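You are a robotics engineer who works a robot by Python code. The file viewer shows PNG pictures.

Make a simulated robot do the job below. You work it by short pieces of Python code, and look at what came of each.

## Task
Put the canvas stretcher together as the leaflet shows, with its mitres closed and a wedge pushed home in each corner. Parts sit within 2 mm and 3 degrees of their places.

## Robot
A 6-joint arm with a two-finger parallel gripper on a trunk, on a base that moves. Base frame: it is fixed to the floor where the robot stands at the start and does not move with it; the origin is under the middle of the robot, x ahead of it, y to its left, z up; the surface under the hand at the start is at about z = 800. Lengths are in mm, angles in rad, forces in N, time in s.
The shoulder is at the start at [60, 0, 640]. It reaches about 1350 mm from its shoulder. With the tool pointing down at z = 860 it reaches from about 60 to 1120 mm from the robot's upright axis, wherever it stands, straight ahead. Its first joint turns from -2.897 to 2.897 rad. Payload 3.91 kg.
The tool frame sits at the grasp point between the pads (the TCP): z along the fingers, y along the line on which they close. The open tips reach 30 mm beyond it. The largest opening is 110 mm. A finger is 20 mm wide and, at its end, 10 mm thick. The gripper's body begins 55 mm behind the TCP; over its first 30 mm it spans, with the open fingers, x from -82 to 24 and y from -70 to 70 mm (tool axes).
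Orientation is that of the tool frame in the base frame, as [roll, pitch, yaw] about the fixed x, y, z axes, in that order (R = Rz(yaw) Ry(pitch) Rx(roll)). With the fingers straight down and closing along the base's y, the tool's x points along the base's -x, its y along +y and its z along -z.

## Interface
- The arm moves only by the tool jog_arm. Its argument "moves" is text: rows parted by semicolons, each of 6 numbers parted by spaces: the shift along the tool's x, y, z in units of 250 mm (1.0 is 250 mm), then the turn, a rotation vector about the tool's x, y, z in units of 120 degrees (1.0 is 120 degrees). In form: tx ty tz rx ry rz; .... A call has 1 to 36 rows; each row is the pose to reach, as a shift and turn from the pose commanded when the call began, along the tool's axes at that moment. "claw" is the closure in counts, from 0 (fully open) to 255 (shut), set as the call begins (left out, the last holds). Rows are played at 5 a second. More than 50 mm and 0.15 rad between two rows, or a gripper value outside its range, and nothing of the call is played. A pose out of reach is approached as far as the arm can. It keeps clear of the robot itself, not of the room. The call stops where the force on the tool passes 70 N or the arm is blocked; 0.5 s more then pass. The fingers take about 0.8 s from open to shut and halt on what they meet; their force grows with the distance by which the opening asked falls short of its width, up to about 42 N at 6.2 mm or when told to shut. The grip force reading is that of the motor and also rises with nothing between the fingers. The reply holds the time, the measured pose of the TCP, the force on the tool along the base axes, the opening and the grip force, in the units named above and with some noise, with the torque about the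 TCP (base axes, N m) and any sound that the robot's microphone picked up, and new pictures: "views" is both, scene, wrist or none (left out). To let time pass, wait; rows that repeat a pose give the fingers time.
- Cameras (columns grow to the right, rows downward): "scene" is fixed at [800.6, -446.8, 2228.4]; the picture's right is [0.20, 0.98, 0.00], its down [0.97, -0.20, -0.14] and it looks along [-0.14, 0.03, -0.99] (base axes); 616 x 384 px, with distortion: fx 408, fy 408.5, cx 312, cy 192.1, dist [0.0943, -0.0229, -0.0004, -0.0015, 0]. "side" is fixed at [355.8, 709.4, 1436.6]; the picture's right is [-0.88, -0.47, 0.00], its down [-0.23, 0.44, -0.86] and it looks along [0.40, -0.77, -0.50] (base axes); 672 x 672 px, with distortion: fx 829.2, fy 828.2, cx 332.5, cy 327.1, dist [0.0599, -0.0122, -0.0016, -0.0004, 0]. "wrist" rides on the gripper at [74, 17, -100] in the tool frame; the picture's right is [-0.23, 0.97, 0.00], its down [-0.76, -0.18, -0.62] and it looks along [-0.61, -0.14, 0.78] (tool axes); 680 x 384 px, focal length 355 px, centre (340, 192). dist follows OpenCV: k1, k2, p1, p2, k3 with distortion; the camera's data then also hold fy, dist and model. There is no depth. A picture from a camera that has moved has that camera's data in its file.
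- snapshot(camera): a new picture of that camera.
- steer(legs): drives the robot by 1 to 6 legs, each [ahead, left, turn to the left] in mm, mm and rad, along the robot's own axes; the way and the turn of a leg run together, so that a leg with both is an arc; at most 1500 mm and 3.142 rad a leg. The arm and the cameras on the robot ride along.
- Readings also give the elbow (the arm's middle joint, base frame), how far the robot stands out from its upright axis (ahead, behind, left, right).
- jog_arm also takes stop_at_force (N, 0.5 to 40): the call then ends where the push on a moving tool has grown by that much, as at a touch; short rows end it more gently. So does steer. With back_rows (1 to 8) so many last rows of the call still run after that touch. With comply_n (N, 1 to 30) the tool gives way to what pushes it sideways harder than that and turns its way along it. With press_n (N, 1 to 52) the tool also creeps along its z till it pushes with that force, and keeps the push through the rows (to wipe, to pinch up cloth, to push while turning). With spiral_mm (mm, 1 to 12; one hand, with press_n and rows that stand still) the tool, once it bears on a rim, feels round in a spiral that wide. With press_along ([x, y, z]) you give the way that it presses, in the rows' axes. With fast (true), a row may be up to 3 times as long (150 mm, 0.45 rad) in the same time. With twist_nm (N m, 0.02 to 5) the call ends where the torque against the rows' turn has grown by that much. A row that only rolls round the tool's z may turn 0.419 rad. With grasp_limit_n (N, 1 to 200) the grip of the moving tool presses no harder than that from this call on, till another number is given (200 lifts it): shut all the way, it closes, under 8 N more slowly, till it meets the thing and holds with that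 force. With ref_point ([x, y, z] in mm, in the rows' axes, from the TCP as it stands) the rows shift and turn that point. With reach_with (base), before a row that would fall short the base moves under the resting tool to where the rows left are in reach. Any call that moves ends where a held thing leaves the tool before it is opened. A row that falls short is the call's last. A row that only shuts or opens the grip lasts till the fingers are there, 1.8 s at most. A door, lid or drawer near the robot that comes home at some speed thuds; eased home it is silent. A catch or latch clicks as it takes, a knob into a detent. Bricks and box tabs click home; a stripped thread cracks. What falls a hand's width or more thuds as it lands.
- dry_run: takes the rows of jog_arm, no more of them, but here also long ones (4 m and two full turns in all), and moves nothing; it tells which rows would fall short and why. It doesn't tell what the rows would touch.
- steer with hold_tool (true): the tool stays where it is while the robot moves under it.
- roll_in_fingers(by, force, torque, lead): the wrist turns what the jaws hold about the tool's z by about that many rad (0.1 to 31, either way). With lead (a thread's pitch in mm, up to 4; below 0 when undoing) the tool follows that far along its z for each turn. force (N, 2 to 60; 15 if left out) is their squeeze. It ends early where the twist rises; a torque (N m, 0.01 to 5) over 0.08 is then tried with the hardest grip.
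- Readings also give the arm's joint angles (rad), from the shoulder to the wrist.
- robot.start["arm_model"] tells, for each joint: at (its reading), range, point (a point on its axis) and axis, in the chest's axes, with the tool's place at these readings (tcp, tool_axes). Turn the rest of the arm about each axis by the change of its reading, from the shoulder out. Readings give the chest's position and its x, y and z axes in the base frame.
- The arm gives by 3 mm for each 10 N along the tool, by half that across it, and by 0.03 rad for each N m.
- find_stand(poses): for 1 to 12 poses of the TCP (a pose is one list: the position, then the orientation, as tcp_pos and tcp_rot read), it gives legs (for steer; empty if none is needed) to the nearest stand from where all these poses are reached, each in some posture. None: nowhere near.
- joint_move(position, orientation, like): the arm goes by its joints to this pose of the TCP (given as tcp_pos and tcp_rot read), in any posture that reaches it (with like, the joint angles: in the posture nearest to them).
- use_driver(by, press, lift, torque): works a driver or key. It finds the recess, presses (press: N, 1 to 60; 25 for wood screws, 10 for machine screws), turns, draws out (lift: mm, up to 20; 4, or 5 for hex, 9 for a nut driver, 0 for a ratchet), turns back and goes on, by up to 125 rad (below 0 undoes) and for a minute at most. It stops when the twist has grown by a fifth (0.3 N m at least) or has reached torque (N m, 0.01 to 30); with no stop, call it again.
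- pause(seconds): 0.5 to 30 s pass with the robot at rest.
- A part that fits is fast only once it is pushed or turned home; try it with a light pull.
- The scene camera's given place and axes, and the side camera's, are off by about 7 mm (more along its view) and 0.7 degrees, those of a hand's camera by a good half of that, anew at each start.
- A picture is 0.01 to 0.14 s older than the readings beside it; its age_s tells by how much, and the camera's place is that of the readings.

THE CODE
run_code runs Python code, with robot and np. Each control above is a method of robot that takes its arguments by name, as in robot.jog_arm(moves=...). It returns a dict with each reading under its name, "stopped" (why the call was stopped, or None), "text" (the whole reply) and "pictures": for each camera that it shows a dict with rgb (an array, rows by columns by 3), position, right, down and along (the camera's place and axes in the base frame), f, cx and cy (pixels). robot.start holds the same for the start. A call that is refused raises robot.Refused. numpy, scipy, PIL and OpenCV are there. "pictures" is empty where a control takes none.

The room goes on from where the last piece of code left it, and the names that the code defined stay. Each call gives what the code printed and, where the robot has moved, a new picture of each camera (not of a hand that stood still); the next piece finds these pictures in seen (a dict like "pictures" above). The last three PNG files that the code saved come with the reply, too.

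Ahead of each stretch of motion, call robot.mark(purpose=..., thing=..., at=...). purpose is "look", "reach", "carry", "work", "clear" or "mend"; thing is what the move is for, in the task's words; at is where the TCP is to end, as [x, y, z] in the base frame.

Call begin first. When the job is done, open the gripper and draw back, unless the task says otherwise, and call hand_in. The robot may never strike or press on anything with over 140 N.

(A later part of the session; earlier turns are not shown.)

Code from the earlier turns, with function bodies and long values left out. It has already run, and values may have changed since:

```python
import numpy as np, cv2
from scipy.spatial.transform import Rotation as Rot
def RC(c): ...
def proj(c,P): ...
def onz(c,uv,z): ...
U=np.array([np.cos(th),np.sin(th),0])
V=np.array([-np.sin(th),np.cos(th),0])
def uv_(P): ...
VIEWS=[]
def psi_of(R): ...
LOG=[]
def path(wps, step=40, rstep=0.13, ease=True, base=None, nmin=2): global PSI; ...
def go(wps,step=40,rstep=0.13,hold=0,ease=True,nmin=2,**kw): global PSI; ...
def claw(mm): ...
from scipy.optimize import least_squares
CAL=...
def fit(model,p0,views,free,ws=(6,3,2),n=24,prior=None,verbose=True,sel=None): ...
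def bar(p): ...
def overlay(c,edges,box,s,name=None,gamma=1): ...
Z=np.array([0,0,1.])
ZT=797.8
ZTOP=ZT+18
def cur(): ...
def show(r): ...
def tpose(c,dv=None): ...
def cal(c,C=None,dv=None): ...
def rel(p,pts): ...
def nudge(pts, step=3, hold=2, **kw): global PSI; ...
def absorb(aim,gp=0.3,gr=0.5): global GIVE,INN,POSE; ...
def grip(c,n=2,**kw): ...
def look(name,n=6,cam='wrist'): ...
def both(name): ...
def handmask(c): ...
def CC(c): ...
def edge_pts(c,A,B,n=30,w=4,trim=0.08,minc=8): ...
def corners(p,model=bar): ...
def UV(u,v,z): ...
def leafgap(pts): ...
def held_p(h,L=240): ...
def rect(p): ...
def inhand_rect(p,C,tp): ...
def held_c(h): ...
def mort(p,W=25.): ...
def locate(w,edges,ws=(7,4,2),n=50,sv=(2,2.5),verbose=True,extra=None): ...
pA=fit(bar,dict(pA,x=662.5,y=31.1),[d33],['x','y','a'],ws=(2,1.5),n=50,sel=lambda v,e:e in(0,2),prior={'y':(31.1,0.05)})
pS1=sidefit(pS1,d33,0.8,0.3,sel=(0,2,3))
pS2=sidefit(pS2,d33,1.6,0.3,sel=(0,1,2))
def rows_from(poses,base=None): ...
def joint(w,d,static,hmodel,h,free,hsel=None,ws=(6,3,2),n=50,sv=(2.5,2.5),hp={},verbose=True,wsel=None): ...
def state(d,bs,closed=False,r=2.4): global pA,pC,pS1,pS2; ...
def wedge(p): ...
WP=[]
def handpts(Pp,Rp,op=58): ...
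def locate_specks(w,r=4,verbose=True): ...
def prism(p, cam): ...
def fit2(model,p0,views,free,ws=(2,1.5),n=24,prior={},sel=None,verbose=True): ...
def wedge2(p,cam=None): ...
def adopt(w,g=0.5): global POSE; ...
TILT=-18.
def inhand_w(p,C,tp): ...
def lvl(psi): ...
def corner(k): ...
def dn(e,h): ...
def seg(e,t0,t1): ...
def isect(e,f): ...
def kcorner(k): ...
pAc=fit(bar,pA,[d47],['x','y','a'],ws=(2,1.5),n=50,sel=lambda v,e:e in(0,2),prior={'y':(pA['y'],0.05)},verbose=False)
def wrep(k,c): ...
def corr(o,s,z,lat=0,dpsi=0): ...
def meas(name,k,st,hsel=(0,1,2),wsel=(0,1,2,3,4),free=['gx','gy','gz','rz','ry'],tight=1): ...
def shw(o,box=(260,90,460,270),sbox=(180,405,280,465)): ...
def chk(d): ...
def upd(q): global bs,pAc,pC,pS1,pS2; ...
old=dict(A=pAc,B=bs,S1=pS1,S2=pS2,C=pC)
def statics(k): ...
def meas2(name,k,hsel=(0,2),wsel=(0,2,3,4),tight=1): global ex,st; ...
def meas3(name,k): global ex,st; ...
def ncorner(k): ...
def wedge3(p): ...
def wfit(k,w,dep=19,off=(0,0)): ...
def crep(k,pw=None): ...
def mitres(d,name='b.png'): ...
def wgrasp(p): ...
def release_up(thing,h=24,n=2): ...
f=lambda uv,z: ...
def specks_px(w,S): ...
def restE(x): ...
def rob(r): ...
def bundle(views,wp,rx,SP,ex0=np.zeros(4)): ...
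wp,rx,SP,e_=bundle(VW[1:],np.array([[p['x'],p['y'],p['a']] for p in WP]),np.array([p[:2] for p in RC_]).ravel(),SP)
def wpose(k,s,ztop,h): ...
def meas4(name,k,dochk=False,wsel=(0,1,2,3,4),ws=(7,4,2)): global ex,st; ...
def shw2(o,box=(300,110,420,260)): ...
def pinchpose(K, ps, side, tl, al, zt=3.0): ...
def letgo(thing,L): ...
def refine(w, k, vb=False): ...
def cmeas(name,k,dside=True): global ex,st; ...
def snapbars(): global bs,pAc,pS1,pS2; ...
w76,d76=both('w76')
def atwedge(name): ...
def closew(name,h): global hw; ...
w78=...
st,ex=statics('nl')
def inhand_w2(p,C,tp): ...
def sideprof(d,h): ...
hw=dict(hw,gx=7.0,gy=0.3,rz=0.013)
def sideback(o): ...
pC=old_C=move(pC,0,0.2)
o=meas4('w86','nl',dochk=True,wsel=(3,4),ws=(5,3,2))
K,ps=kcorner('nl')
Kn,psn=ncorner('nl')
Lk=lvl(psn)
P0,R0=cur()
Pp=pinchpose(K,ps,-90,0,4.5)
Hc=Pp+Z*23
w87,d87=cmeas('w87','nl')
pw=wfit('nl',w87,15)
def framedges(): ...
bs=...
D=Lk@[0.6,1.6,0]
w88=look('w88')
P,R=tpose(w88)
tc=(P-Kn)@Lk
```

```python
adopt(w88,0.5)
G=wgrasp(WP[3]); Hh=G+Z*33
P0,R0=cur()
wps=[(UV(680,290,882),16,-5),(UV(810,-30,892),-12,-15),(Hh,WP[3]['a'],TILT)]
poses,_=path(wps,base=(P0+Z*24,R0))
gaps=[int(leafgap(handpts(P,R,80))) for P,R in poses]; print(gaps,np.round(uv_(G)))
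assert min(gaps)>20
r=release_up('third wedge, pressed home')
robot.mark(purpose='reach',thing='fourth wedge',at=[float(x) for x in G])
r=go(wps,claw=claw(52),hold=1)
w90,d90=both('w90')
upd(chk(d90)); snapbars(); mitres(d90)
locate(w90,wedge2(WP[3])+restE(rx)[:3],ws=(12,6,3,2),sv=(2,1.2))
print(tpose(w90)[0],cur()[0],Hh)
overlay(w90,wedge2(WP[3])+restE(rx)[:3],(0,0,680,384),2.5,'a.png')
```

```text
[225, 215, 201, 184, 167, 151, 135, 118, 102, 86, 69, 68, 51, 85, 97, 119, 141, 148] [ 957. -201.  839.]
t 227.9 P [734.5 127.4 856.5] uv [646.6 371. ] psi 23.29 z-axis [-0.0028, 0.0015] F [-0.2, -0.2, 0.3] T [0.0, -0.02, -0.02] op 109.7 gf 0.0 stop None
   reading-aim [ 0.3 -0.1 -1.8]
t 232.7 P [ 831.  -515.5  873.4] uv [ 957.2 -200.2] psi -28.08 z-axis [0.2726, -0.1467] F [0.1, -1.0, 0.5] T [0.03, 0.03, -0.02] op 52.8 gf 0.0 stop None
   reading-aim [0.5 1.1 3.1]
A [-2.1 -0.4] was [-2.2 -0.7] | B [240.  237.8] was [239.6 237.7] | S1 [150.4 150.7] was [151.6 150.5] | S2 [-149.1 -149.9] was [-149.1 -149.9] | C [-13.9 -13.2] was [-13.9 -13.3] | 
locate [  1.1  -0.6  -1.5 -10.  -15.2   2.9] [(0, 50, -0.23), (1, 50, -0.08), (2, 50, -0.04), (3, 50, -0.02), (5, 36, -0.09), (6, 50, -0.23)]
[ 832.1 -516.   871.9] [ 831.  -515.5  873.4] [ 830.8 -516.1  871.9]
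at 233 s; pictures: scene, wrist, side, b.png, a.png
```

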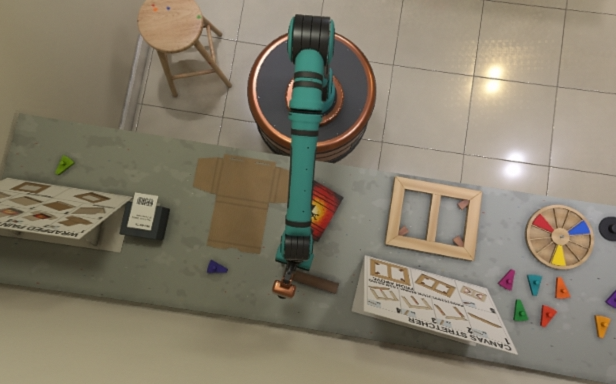

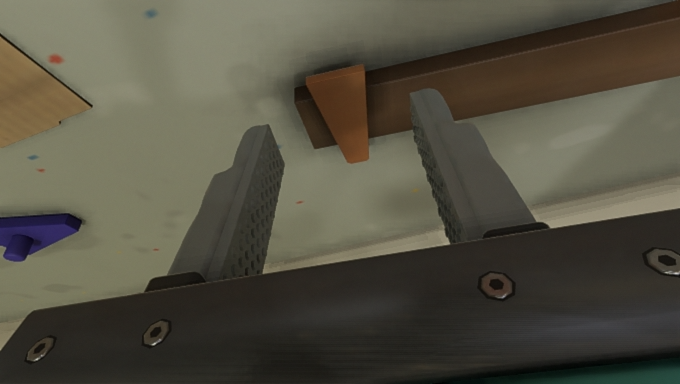

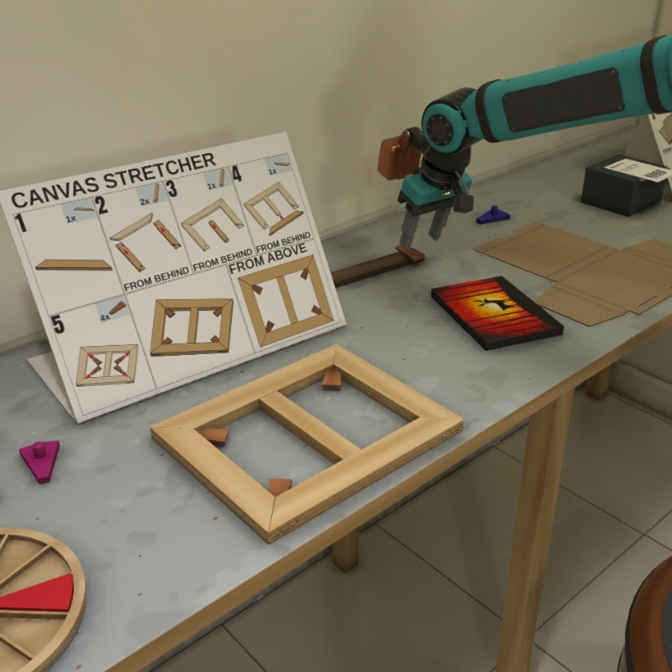

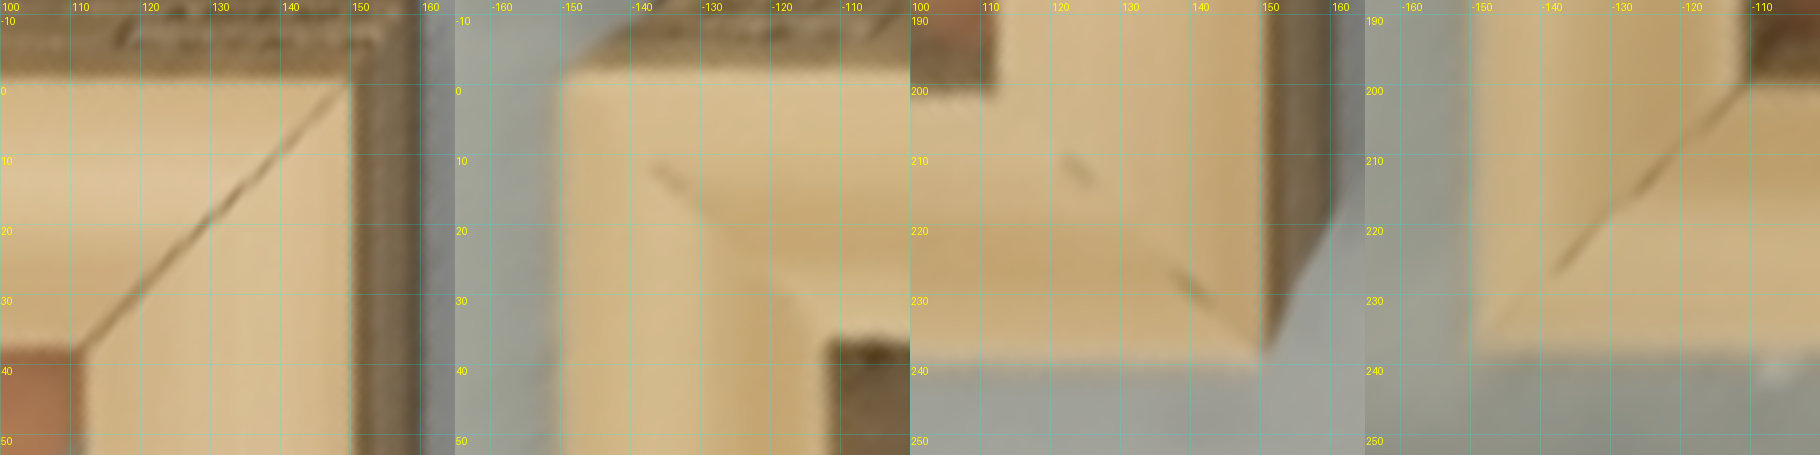

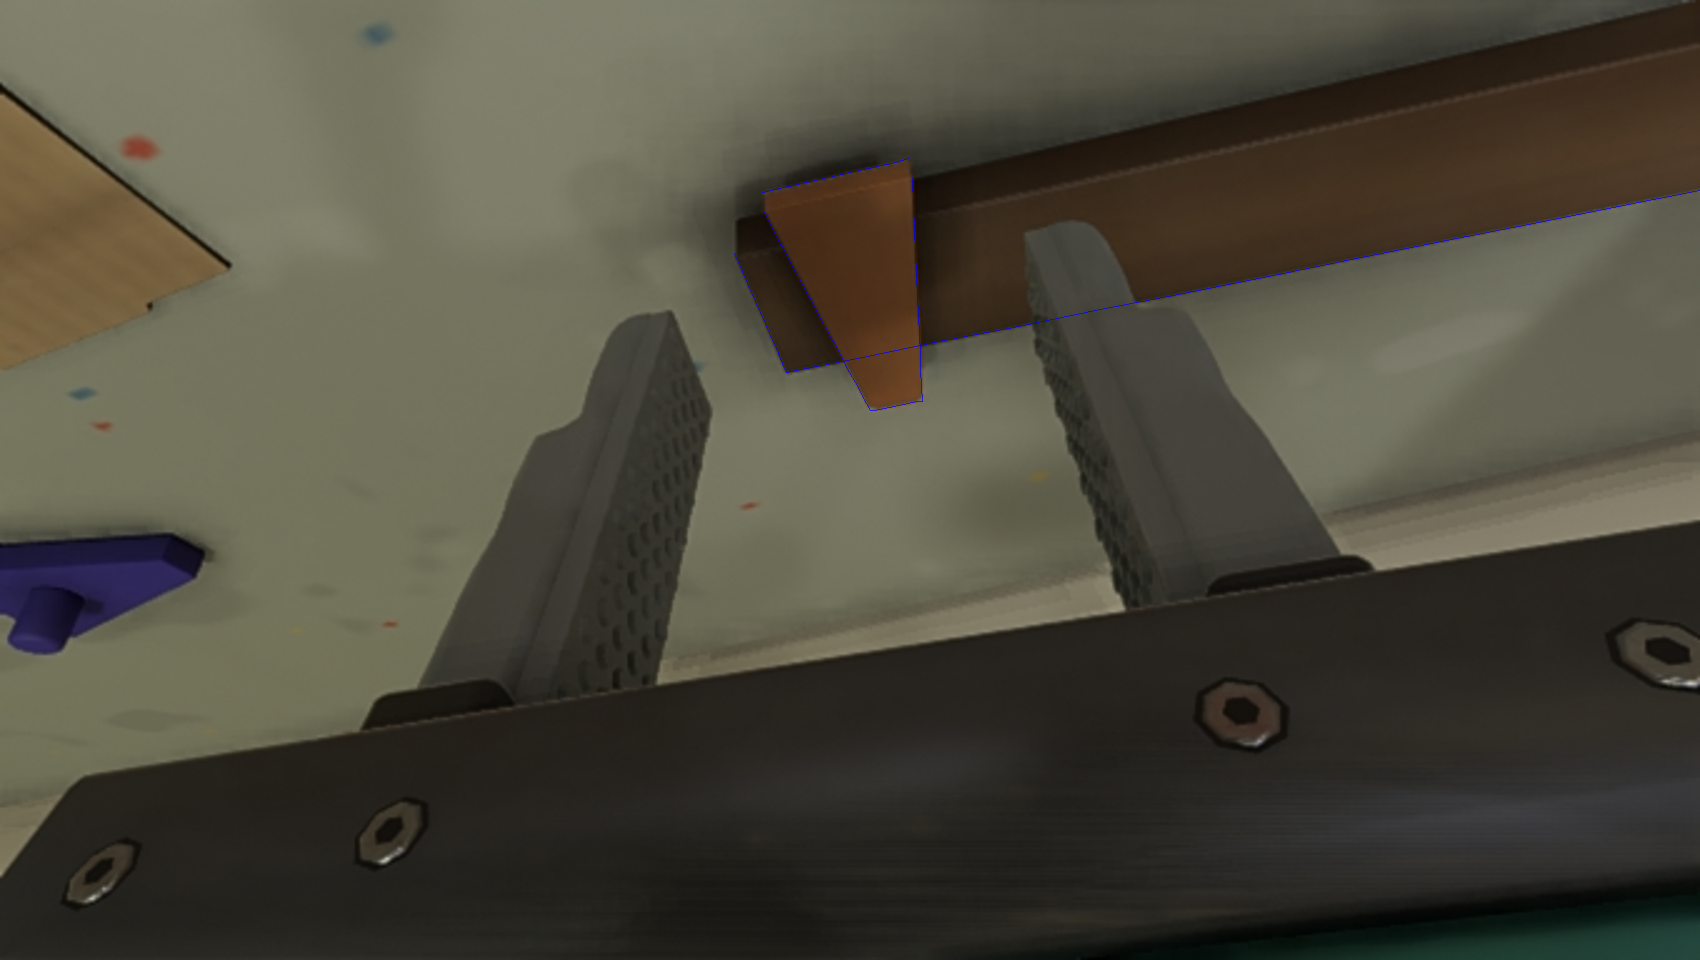

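```python
def loc2(w,edges,SPK=None,ws=(10,5,2),sr=1.2,sp=2.5):
    dv0=np.r_[w['P']-w['tp0'][0],Rot.from_matrix(w['R']@w['tp0'][1].T).as_rotvec()*1000]; dv=dv0.copy()
    for wd in ws:
        w['dv']=dv; c=CC(w); ob=[]
        for ei,(A,B) in enumerate(edges):
            e=edge_pts(c,A,B,24,wd)
            if len(e)>=4: ob.append((ei,np.array([x[0] for x in e]),np.array([x[1] for x in e])))
        so=[] if SPK is None else [(P,u) for P,u in zip(SPK,specks_px(w,SPK)) if u is not None]
        def res(x):
            cc=cal(w,None,x); out=[]
            for ei,t,e in ob:
                A,B=edges[ei]; P=A+(B-A)*t[:,None]; a=proj(cc,P); d=proj(cc,P+(B-A)*1e-3)-a; d/=np.linalg.norm(d,axis=1,keepdims=True)
                out.append(0.6*rob(((e-a)[:,0]*-d[:,1]+(e-a)[:,1]*d[:,0])/(wd/4)))
            for P,u in so: out.append(1.2*rob((np.ravel(proj(cc,P[None]))-u)/(wd/4)))
            return np.concatenate(out+[(x-dv0)/np.repeat([sp,sr],3)])
        dv=least_squares(res,dv).x
    w['dv']=dv; print('loc2',(dv-dv0).round(2),len(so),tpose(w)[0].round(2)); return tpose(w)
loc2(w76,sum([wedge2(p) for p in WP[2:]],[])+restE(rx)[:3])
c=CC(w76); f=lambda uv,z:np.ravel(onz(c,np.array(uv,float),ZT+z))
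SP2=np.array([f(u,0) for u in ((55,55),(110,266),(357,209),(209,171),(312,5))])
SP2=np.array([f(u,0) for u in specks_px(w76,SP2) if u is not None]); print(len(SP2))
loc2(w90,wedge2(WP[3])+restE(rx)[:3],SP2); print(Hh)
```

```text
loc2 [-2.2 -0.  -1.   1.  -0.4 -0. ] 0 [ 849.8 -474.   870.1]
3
loc2 [ 0.6  0.   1.  -1.3  0.4  0.6] 2 [ 831.6 -515.5  874.4]
[ 830.8 -516.1  871.9]
at 233 s; pictures: none, as the robot has not moved
```

```python
adopt(w90,1.0)
r=go([(G-np.array([1.0,0.2,-1.5]),WP[3]['a'],TILT)],step=12,claw=claw(37),hold=1)
w91,h=atwedge('w91')
if abs(h['gy'])<0.7 and abs(h['gx']-7)<1.5 and -23.8<h['gz']<-21.2: w92=closew('w92',h)
```

```text
t 234.0 P [ 830.1 -516.4  839.6] uv [ 956.7 -201.3] psi -28.09 z-axis [0.2726, -0.1469] F [0.1, 0.6, -0.2] T [-0.01, 0.02, 0.01] op 36.5 gf 0.1 stop None
   reading-aim [ 1.1 -0.5 -2.6]
{'gx': 7.61, 'gy': 0.64, 'gz': -22.03, 'rx': 0.0, 'ry': 0.0, 'rz': -0.0, 'L': 61.0, 'W': 26.0, 'T': 12.0}
   [(0, 0, 39, 0.5), (0, 1, 40, -0.24), (0, 2, 40, 0.23), (0, 3, 4, -0.56), (0, 4, 40, -0.04)]
t 234.7 P [ 830.1 -516.5  839. ] uv [ 956.7 -201.4] psi -28.18 z-axis [0.2721, -0.1433] F [1.0, 0.5, 1.4] T [0.02, 0.03, 0.02] op 24.4 gf 42.0 stop None
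   > mean force: [0.02, 0.29, 0.43]
   reading-aim [-0.  -0.3 -1.9]
{'gx': 6.76, 'gy': 0.03, 'gz': -20.5, 'rx': 0.0, 'ry': 0.0, 'rz': 0.02, 'L': 61.0, 'W': 26.0, 'T': 12.0}
   [(0, 0, 35, 0.1), (0, 1, 40, -0.04), (0, 2, 25, 0.11), (0, 3, 3, -0.32), (0, 4, 36, 0.02)]
at 235 s; pictures: scene, wrist, side, a.png
```

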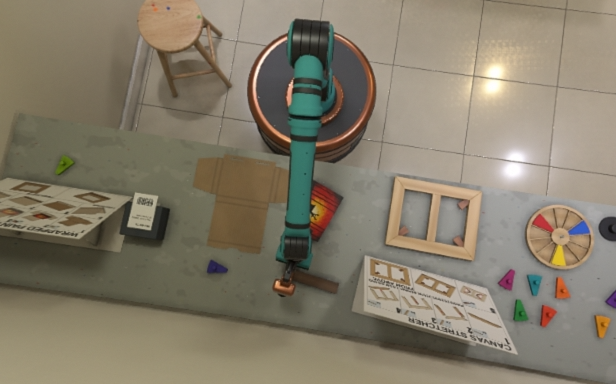

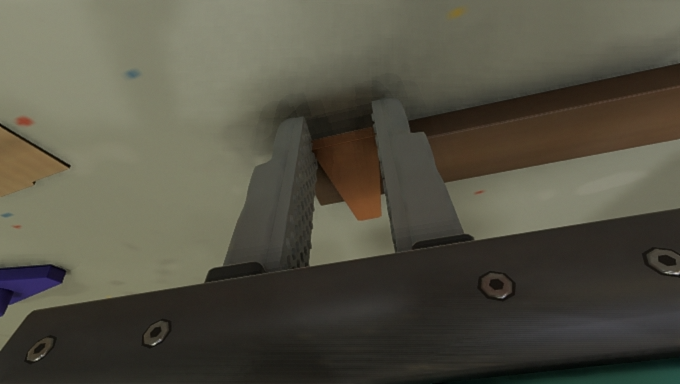

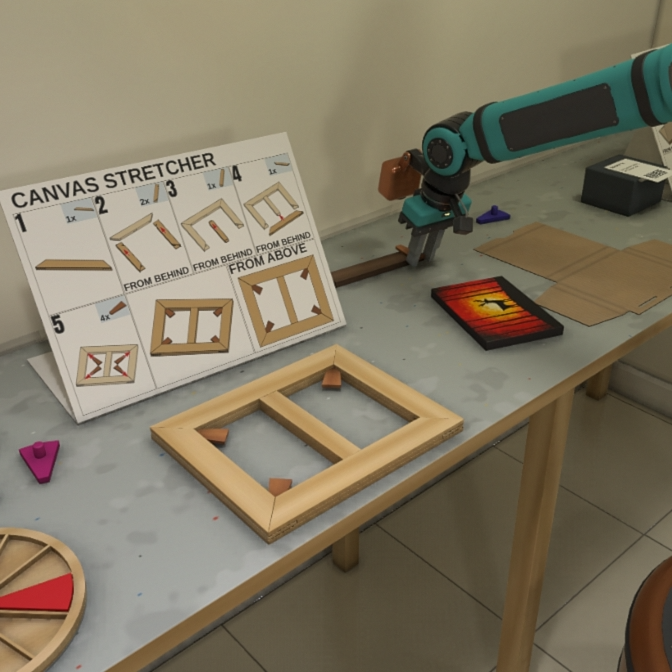

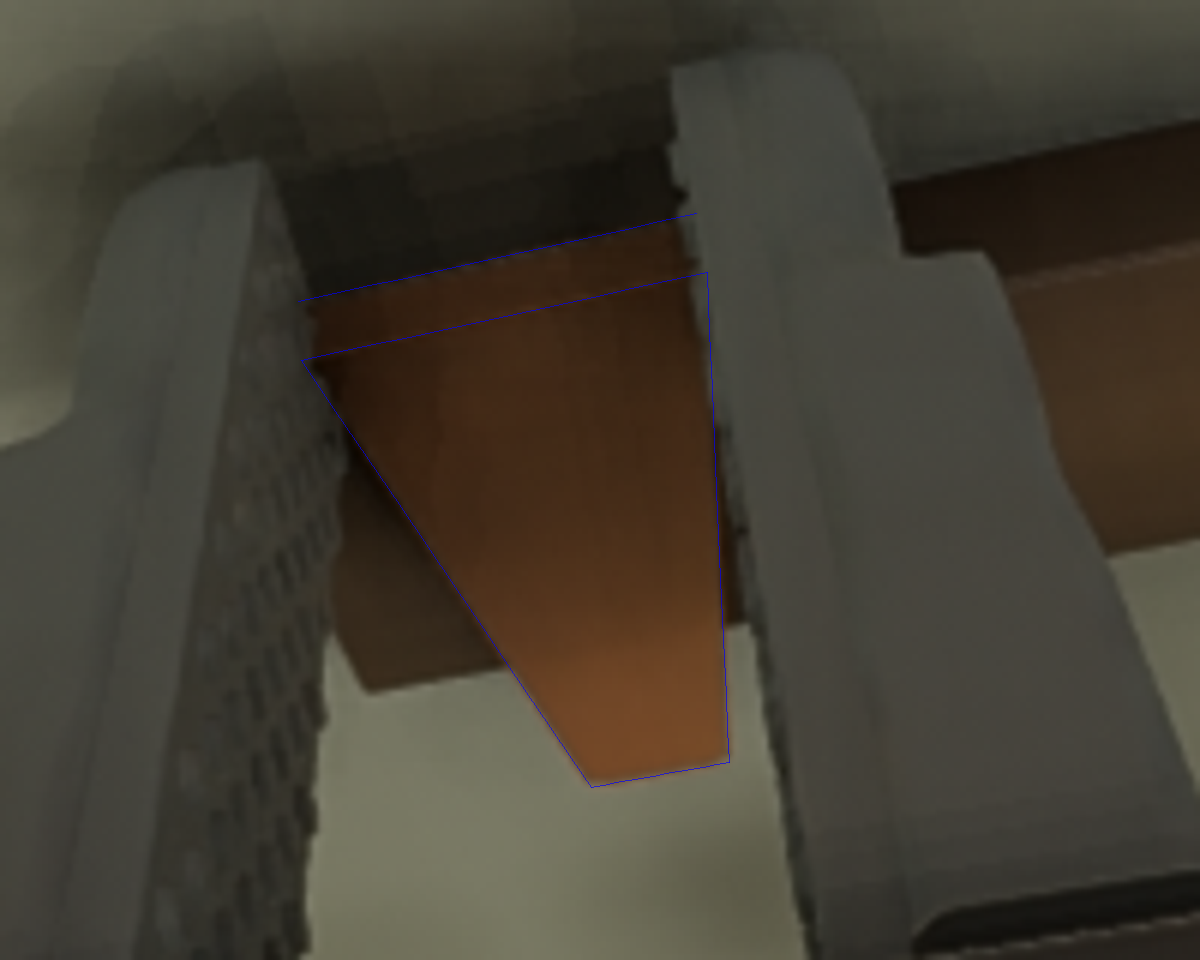

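```python
V_={v['name']:v for v in VIEWS}
loc2(w78,wedge2(WP[3])+restE(rx)[:3],SP2); loc2(w92,restE(rx)[:3],np.r_[SP2,SP[1:2]]); loc2(w91,wedge2(WP[3])+restE(rx)[:3],np.r_[SP2,SP[1:2]])
hw=fit(lambda p:inhand_w(p,CAL,tpose(w92)),dict(hw,gz=-21.0),[w92],['gx','gy','rz'],ws=(3,2),n=40)
adopt(w92,0.5)
P0=cur()[0]; H,ps=wpose('nr',14,ZTOP+16,hw); Pend,_=wpose('nr',-16,ZT+11.5,hw); print(ps)
T1=H-V*200+Z*28
wps=[(P0+Z*22-U*6,-29,TILT),(UV(850,-150,890),-75,TILT),(T1,ps,TILT)]
poses,_=path(wps,rstep=0.14); gaps=[int(leafgap(handpts(P,R,30))) for P,R in poses]; print(gaps,len(poses),np.round(uv_(T1))); assert min(gaps)>20
t=robot.dry_run(moves=rows_from(poses))['text']; print(t); assert 'every row is in reach' in t
robot.mark(purpose='carry',thing='fourth wedge to the near right corner',at=[float(x) for x in Pend])
r=go(wps,rstep=0.14); print(r['text'])
```

```text
loc2 [ 0.1  0.2 -0.4 -0.4  1.   0.4] 1 [ 852.8 -474.   839.1]
loc2 [ 0.  -0.3 -1.2  0.4 -0.1 -0.4] 2 [ 830.1 -516.8  837.8]
loc2 [ 0.2  0.1 -1.5 -0.7  0.4  0.4] 2 [ 830.4 -516.3  838. ]
{'gx': 7.38, 'gy': -0.13, 'gz': -21.0, 'rx': 0.0, 'ry': 0.0, 'rz': 0.02, 'L': 61.0, 'W': 26.0, 'T': 12.0}
   [(0, 0, 35, 0.18), (0, 1, 40, 0.21), (0, 2, 25, 0.27), (0, 3, 3, -0.2), (0, 4, 36, 0.19)]
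-157.7737139033437
[149, 140, 128, 119, 120, 114, 106, 99, 100, 107, 116, 120, 135, 145, 154, 155, 157, 158] 18 [705.  -0. 882.]
every row is in reach
t 239.0 P [ 661.9 -240.5  882.4] uv [704.3   0.4] psi -157.64 z-axis [-0.2876, -0.1181] F [-1.0, -0.2, -0.9] T [-0.03, 0.0, 0.01] op 24.4 gf 41.6 stop None
   reading-aim [-1.   2.   0.5]
time_s: 239.0
tcp_pos: [661.6, -239.2, 882.8]
tcp_rot: [3.141, 0.317, 0.392]
wrist_force: [-1.0, -0.2, -0.9]
wrist_torque: [-0.03, 0.0, 0.01]
opening: 24.4
grip_force: 41.6
joint angles: [-0.152, 0.017, 0.0, 1.918, -0.077, 1.513, 2.915]
elbow: [197.9, -292.7, 1232.9]
joints allow a turn about the tool's z of: [0.0, -5.934]
robot x, y, heading: [79.7, -301.3, -0.006]
stands out: [709.0, 305.0, 305.0, 305.0]
chest position: [143.9, -300.1, 639.4]
chest axes: [[1.0, -0.0041, -0.003], [0.0041, 1.0, -0.0003], [0.003, 0.0003, 1.0]]
at 239 s; pictures: scene, wrist, side
```

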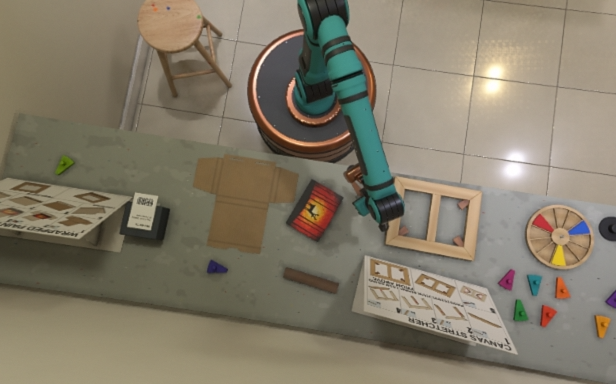

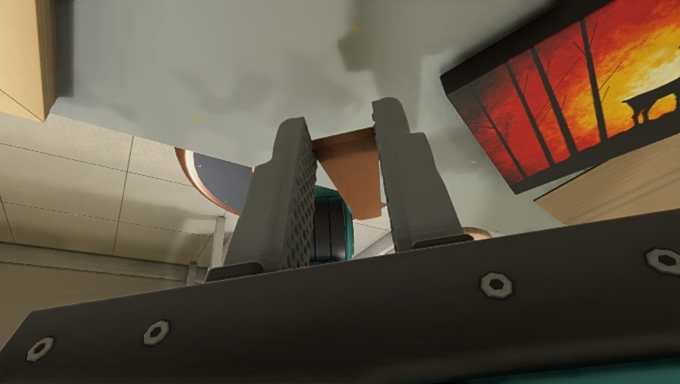

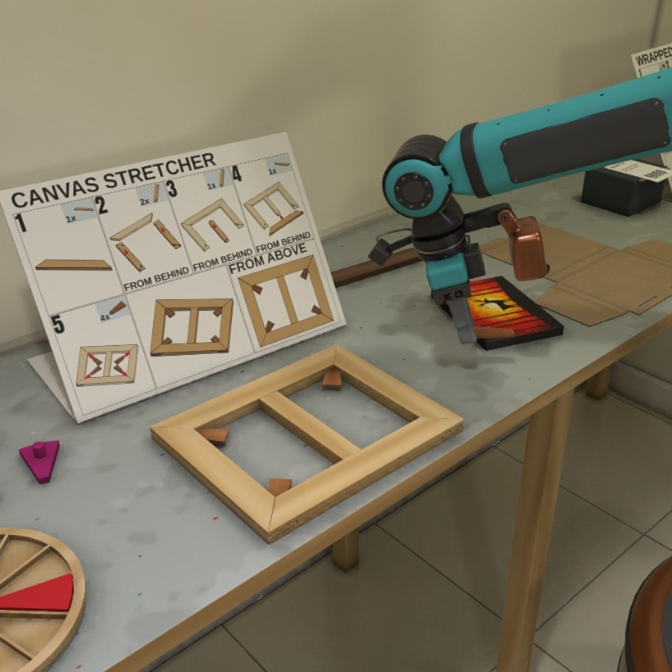

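```python
LAST=robot.steer(legs=[[72.5,202.5,0]]); LOG.append(LAST); absorb(None); show(LAST); print(LAST['text'])
st,ex=statics('nr')
w93,d93=both('w93')
overlay(w93,framedges()+inhand_w(hw,CAL,tpose(w93)),(0,0,680,384),2.5,'a.png')
```

```text
t 240.9 P [734.2 -29.9 882.6] uv [700.2 223. ] psi -157.50 z-axis [-0.2883, -0.1149] F [0.1, 0.6, 0.0] T [-0.02, 0.02, -0.05] op 24.4 gf 41.8 stop None
time_s: 240.9
tcp_pos: [735.9, -29.7, 883.1]
tcp_rot: [-3.137, 0.316, 0.393]
wrist_force: [0.1, 0.6, 0.0]
wrist_torque: [-0.02, 0.02, -0.05]
opening: 24.4
grip_force: 41.8
joint angles: [-0.15, 0.016, 0.0, 1.92, -0.073, 1.511, 2.913]
elbow: [270.0, -87.3, 1230.0]
robot x, y, heading: [155.6, -94.7, -0.005]
stands out: [708.0, 305.0, 305.0, 305.0]
chest position: [216.4, -93.9, 639.4]
chest axes: [[1.0, -0.0022, -0.003], [0.0022, 1.0, -0.0003], [0.003, 0.0003, 1.0]]
at 241 s; pictures: scene, wrist, side, a.png
```

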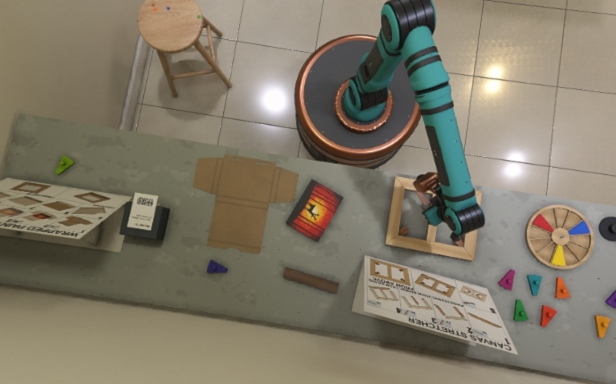

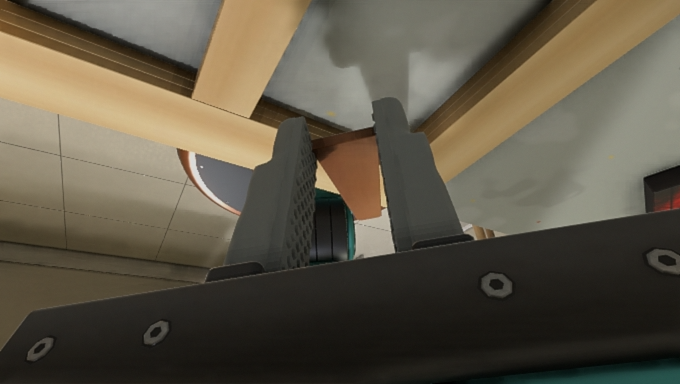

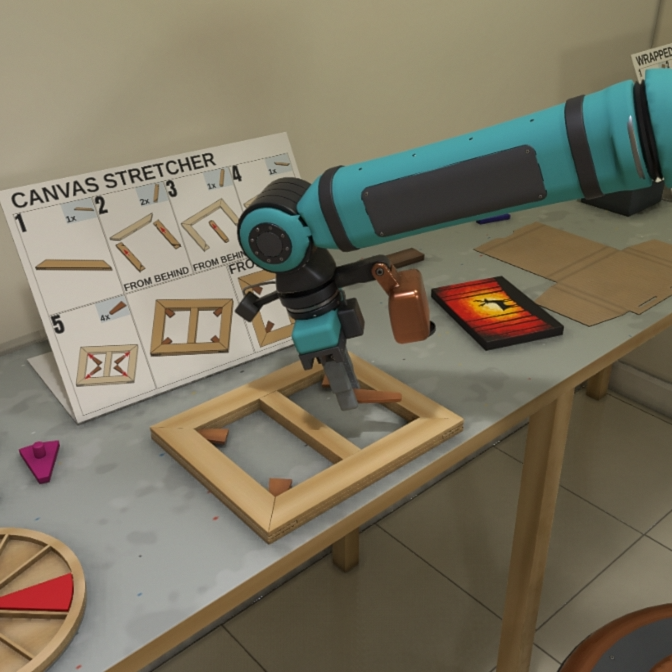

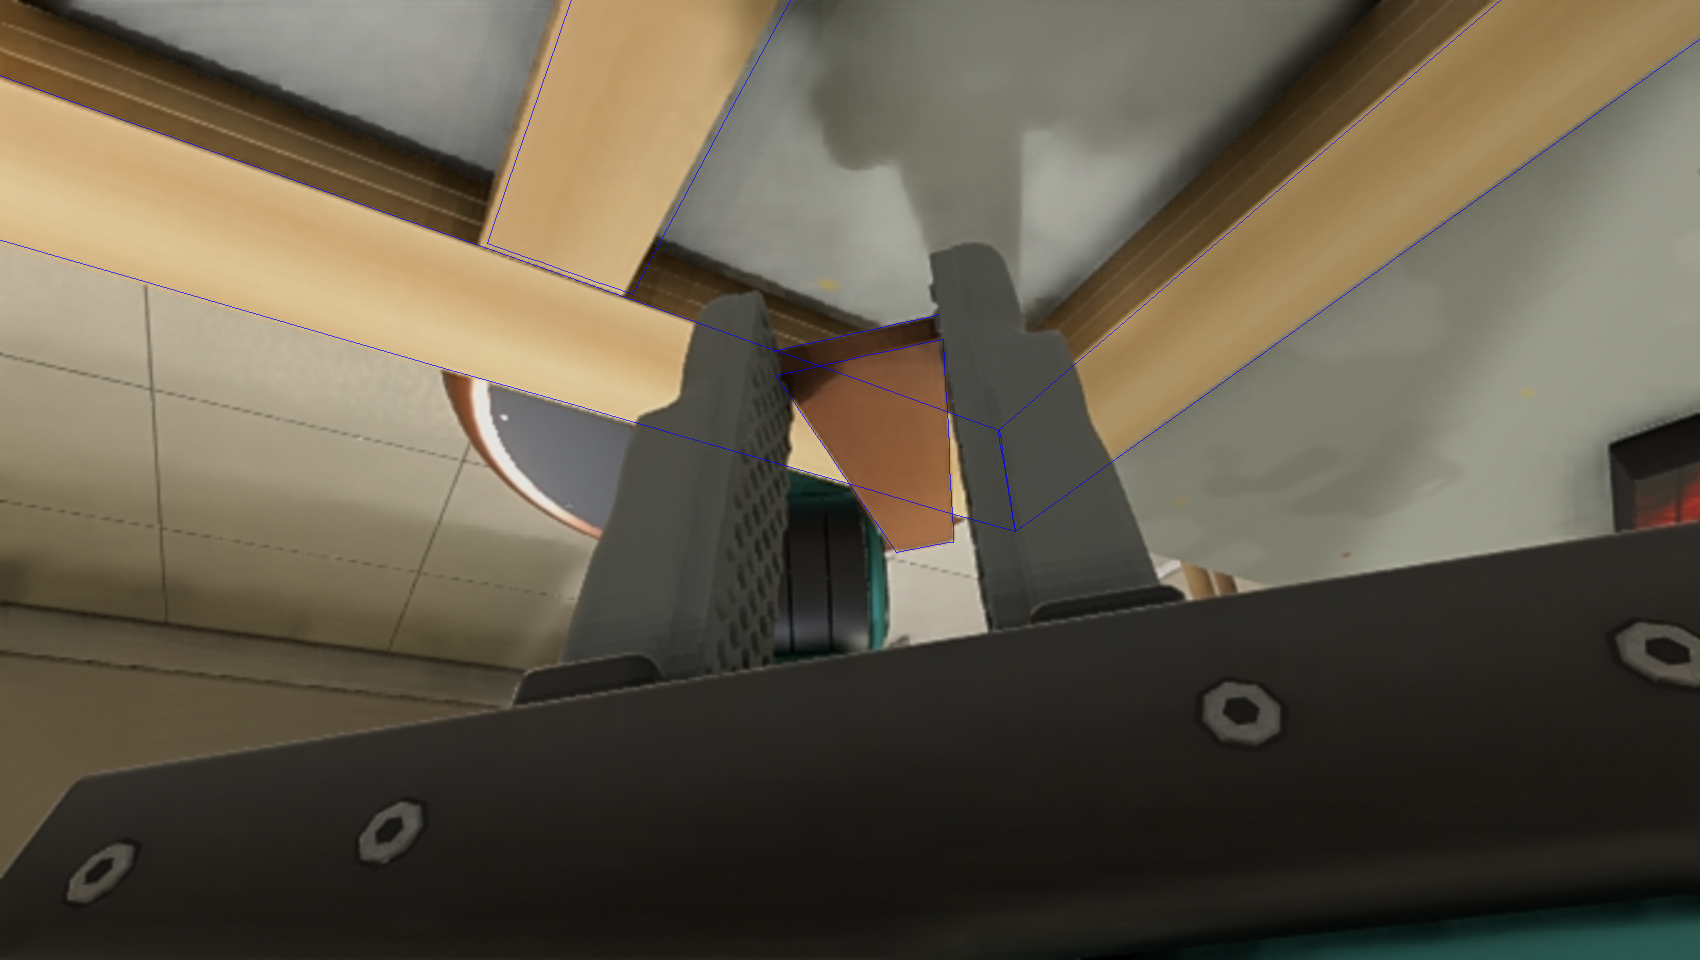

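```python
loc2(w93,st)
h,c=joint(w93,d93,st,inhand_w,hw,['gx','gy','gz','rz','ry'],hsel=(0,1,2),wsel=(0,1,2,3,4),ws=(3,2),hp={'gx':1,'gy':.3,'gz':1,'rz':0.005,'ry':0.01}); print({k:round(float(v),3) for k,v in h.items()}); wrep('nr',c)
E=inhand_w(h,CAL,tpose(w93)); overlay(d93,E+[dn(E[0],5)],(335,375,415,420),18,'b.png')
adopt(w93,0.9)
H1,ps=wpose('nr',15,ZTOP+15,hw); H2,_=wpose('nr',14,ZT+14.5,hw)
r=go([(H1,ps,TILT),(H2,ps,TILT)],step=14,hold=2)
o=meas4('w94','nr')
w=o['w']; fit(lambda p:inhand_w(p,CAL,tpose(w)),hw,[w],['gx','gy','gz','rz'],ws=(3,2),n=50)
h,c=joint(o['w'],o['d'],st,inhand_w,hw,['gx','gy','gz','rz','ry'],hsel=(0,1,2),wsel=(0,1,2,3,4),ws=(3,2),hp={'gx':1,'gy':.3,'gz':1,'rz':0.005,'ry':0.01}); print({k:round(float(v),3) for k,v in h.items()}); wrep('nr',c)
shw2(o)
E=inhand_w(h,CAL,tpose(o['w'])); overlay(o['d'],st+E+[dn(E[0],5)],(350,395,430,440),18,'c.png')
```

```text
loc2 [-0.2 -1.4 -0.3  0.1 -0.2  0.1] 0 [734.  -31.3 882.4]
joint [0.686, -0.494, 0.587, 4.167, -1.441, -0.083, 1.994, -0.233, -1.815, 0.004, -0.013] [('s', 0, 25, -0.34), ('s', 1, 28, -0.11), ('s', 2, 29, -0.07), ('s', 3, 29, 0.2), ('s', 4, 20, -0.06), ('s', 5, 15, -0.53), ('h', 0, 30, -0.0), ('h', 1, 50, 0.17), ('h', 2, 36, 0.36), ('hw', 0, 43, 0.96), ('hw', 1, 50, -0.23), ('hw', 2, 30, 0.31), ('hw', 3, 36, 0.21), ('hw', 4, 47, 0.1)]
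{'gx': 9.379, 'gy': -0.363, 'gz': -22.815, 'rx': 0.0, 'ry': -0.013, 'rz': 0.026, 'L': 61.0, 'W': 26.0, 'T': 12.0}
{'s': 24.28, 'lat': -18.42, 'latb': -18.9, 'back': 85.28, 'yaw': 0.45, 'zt': 61.54, 'zb': 60.88, 'roll': -0.19}
t 242.6 P [731.1 -53.4 834.7] uv [705.3 199.9] psi -157.69 z-axis [-0.2892, -0.1204] F [0.4, 0.2, 0.3] T [0.0, -0.02, -0.03] op 24.4 gf 41.7 stop None
   > mean force: [0.26, -0.27, -0.52]
   reading-aim [ 1.1  0.7 -0.2]
joint [-0.077, 0.499, -0.382, -0.824, 0.212, 2.402, -0.079, 0.036, -0.001] [('s', 0, 17, -0.21), ('s', 1, 26, -0.21), ('s', 2, 20, -0.13), ('s', 3, 29, -0.03), ('s', 4, 27, -0.23), ('s', 5, 22, -0.29), ('hw', 0, 44, 0.49), ('hw', 1, 50, 0.35), ('hw', 2, 34, 0.19), ('hw', 3, 45, 0.18), ('hw', 4, 41, 0.51)]
{'s': 14.48, 'lat': -0.25, 'latb': -0.44, 'back': 75.48, 'yaw': 0.18, 'zt': 14.39, 'zb': 14.08, 'roll': 0.05}
{'gx': 6.31, 'gy': 0.19, 'gz': -20.23, 'rx': 0.0, 'ry': 0.0, 'rz': 0.02, 'L': 61.0, 'W': 26.0, 'T': 12.0}
   [(0, 0, 45, 0.2), (0, 1, 50, -0.01), (0, 2, 35, 0.17), (0, 3, 47, -0.07), (0, 4, 42, 0.19)]
joint [0.052, -0.022, 0.048, -0.765, 1.6, 1.381, 1.145, -0.05, -1.121, 0.0, -0.013] [('s', 0, 17, -0.46), ('s', 1, 26, -0.03), ('s', 2, 20, -0.38), ('s', 3, 29, 0.09), ('s', 4, 27, -0.12), ('s', 5, 22, -0.44), ('h', 0, 39, -0.1), ('h', 1, 39, 0.39), ('h', 2, 38, 0.32), ('hw', 0, 44, 0.6), ('hw', 1, 50, -0.23), ('hw', 2, 34, 0.11), ('hw', 3, 46, 0.13), ('hw', 4, 42, 0.7)]
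{'gx': 8.53, 'gy': -0.18, 'gz': -22.121, 'rx': 0.0, 'ry': -0.013, 'rz': 0.022, 'L': 61.0, 'W': 26.0, 'T': 12.0}
{'s': 13.27, 'lat': -0.13, 'latb': -0.49, 'back': 74.26, 'yaw': 0.34, 'zt': 14.23, 'zb': 13.03, 'roll': 0.05}
at 243 s; pictures: scene, wrist, side, b.png, a.png, c.png
```

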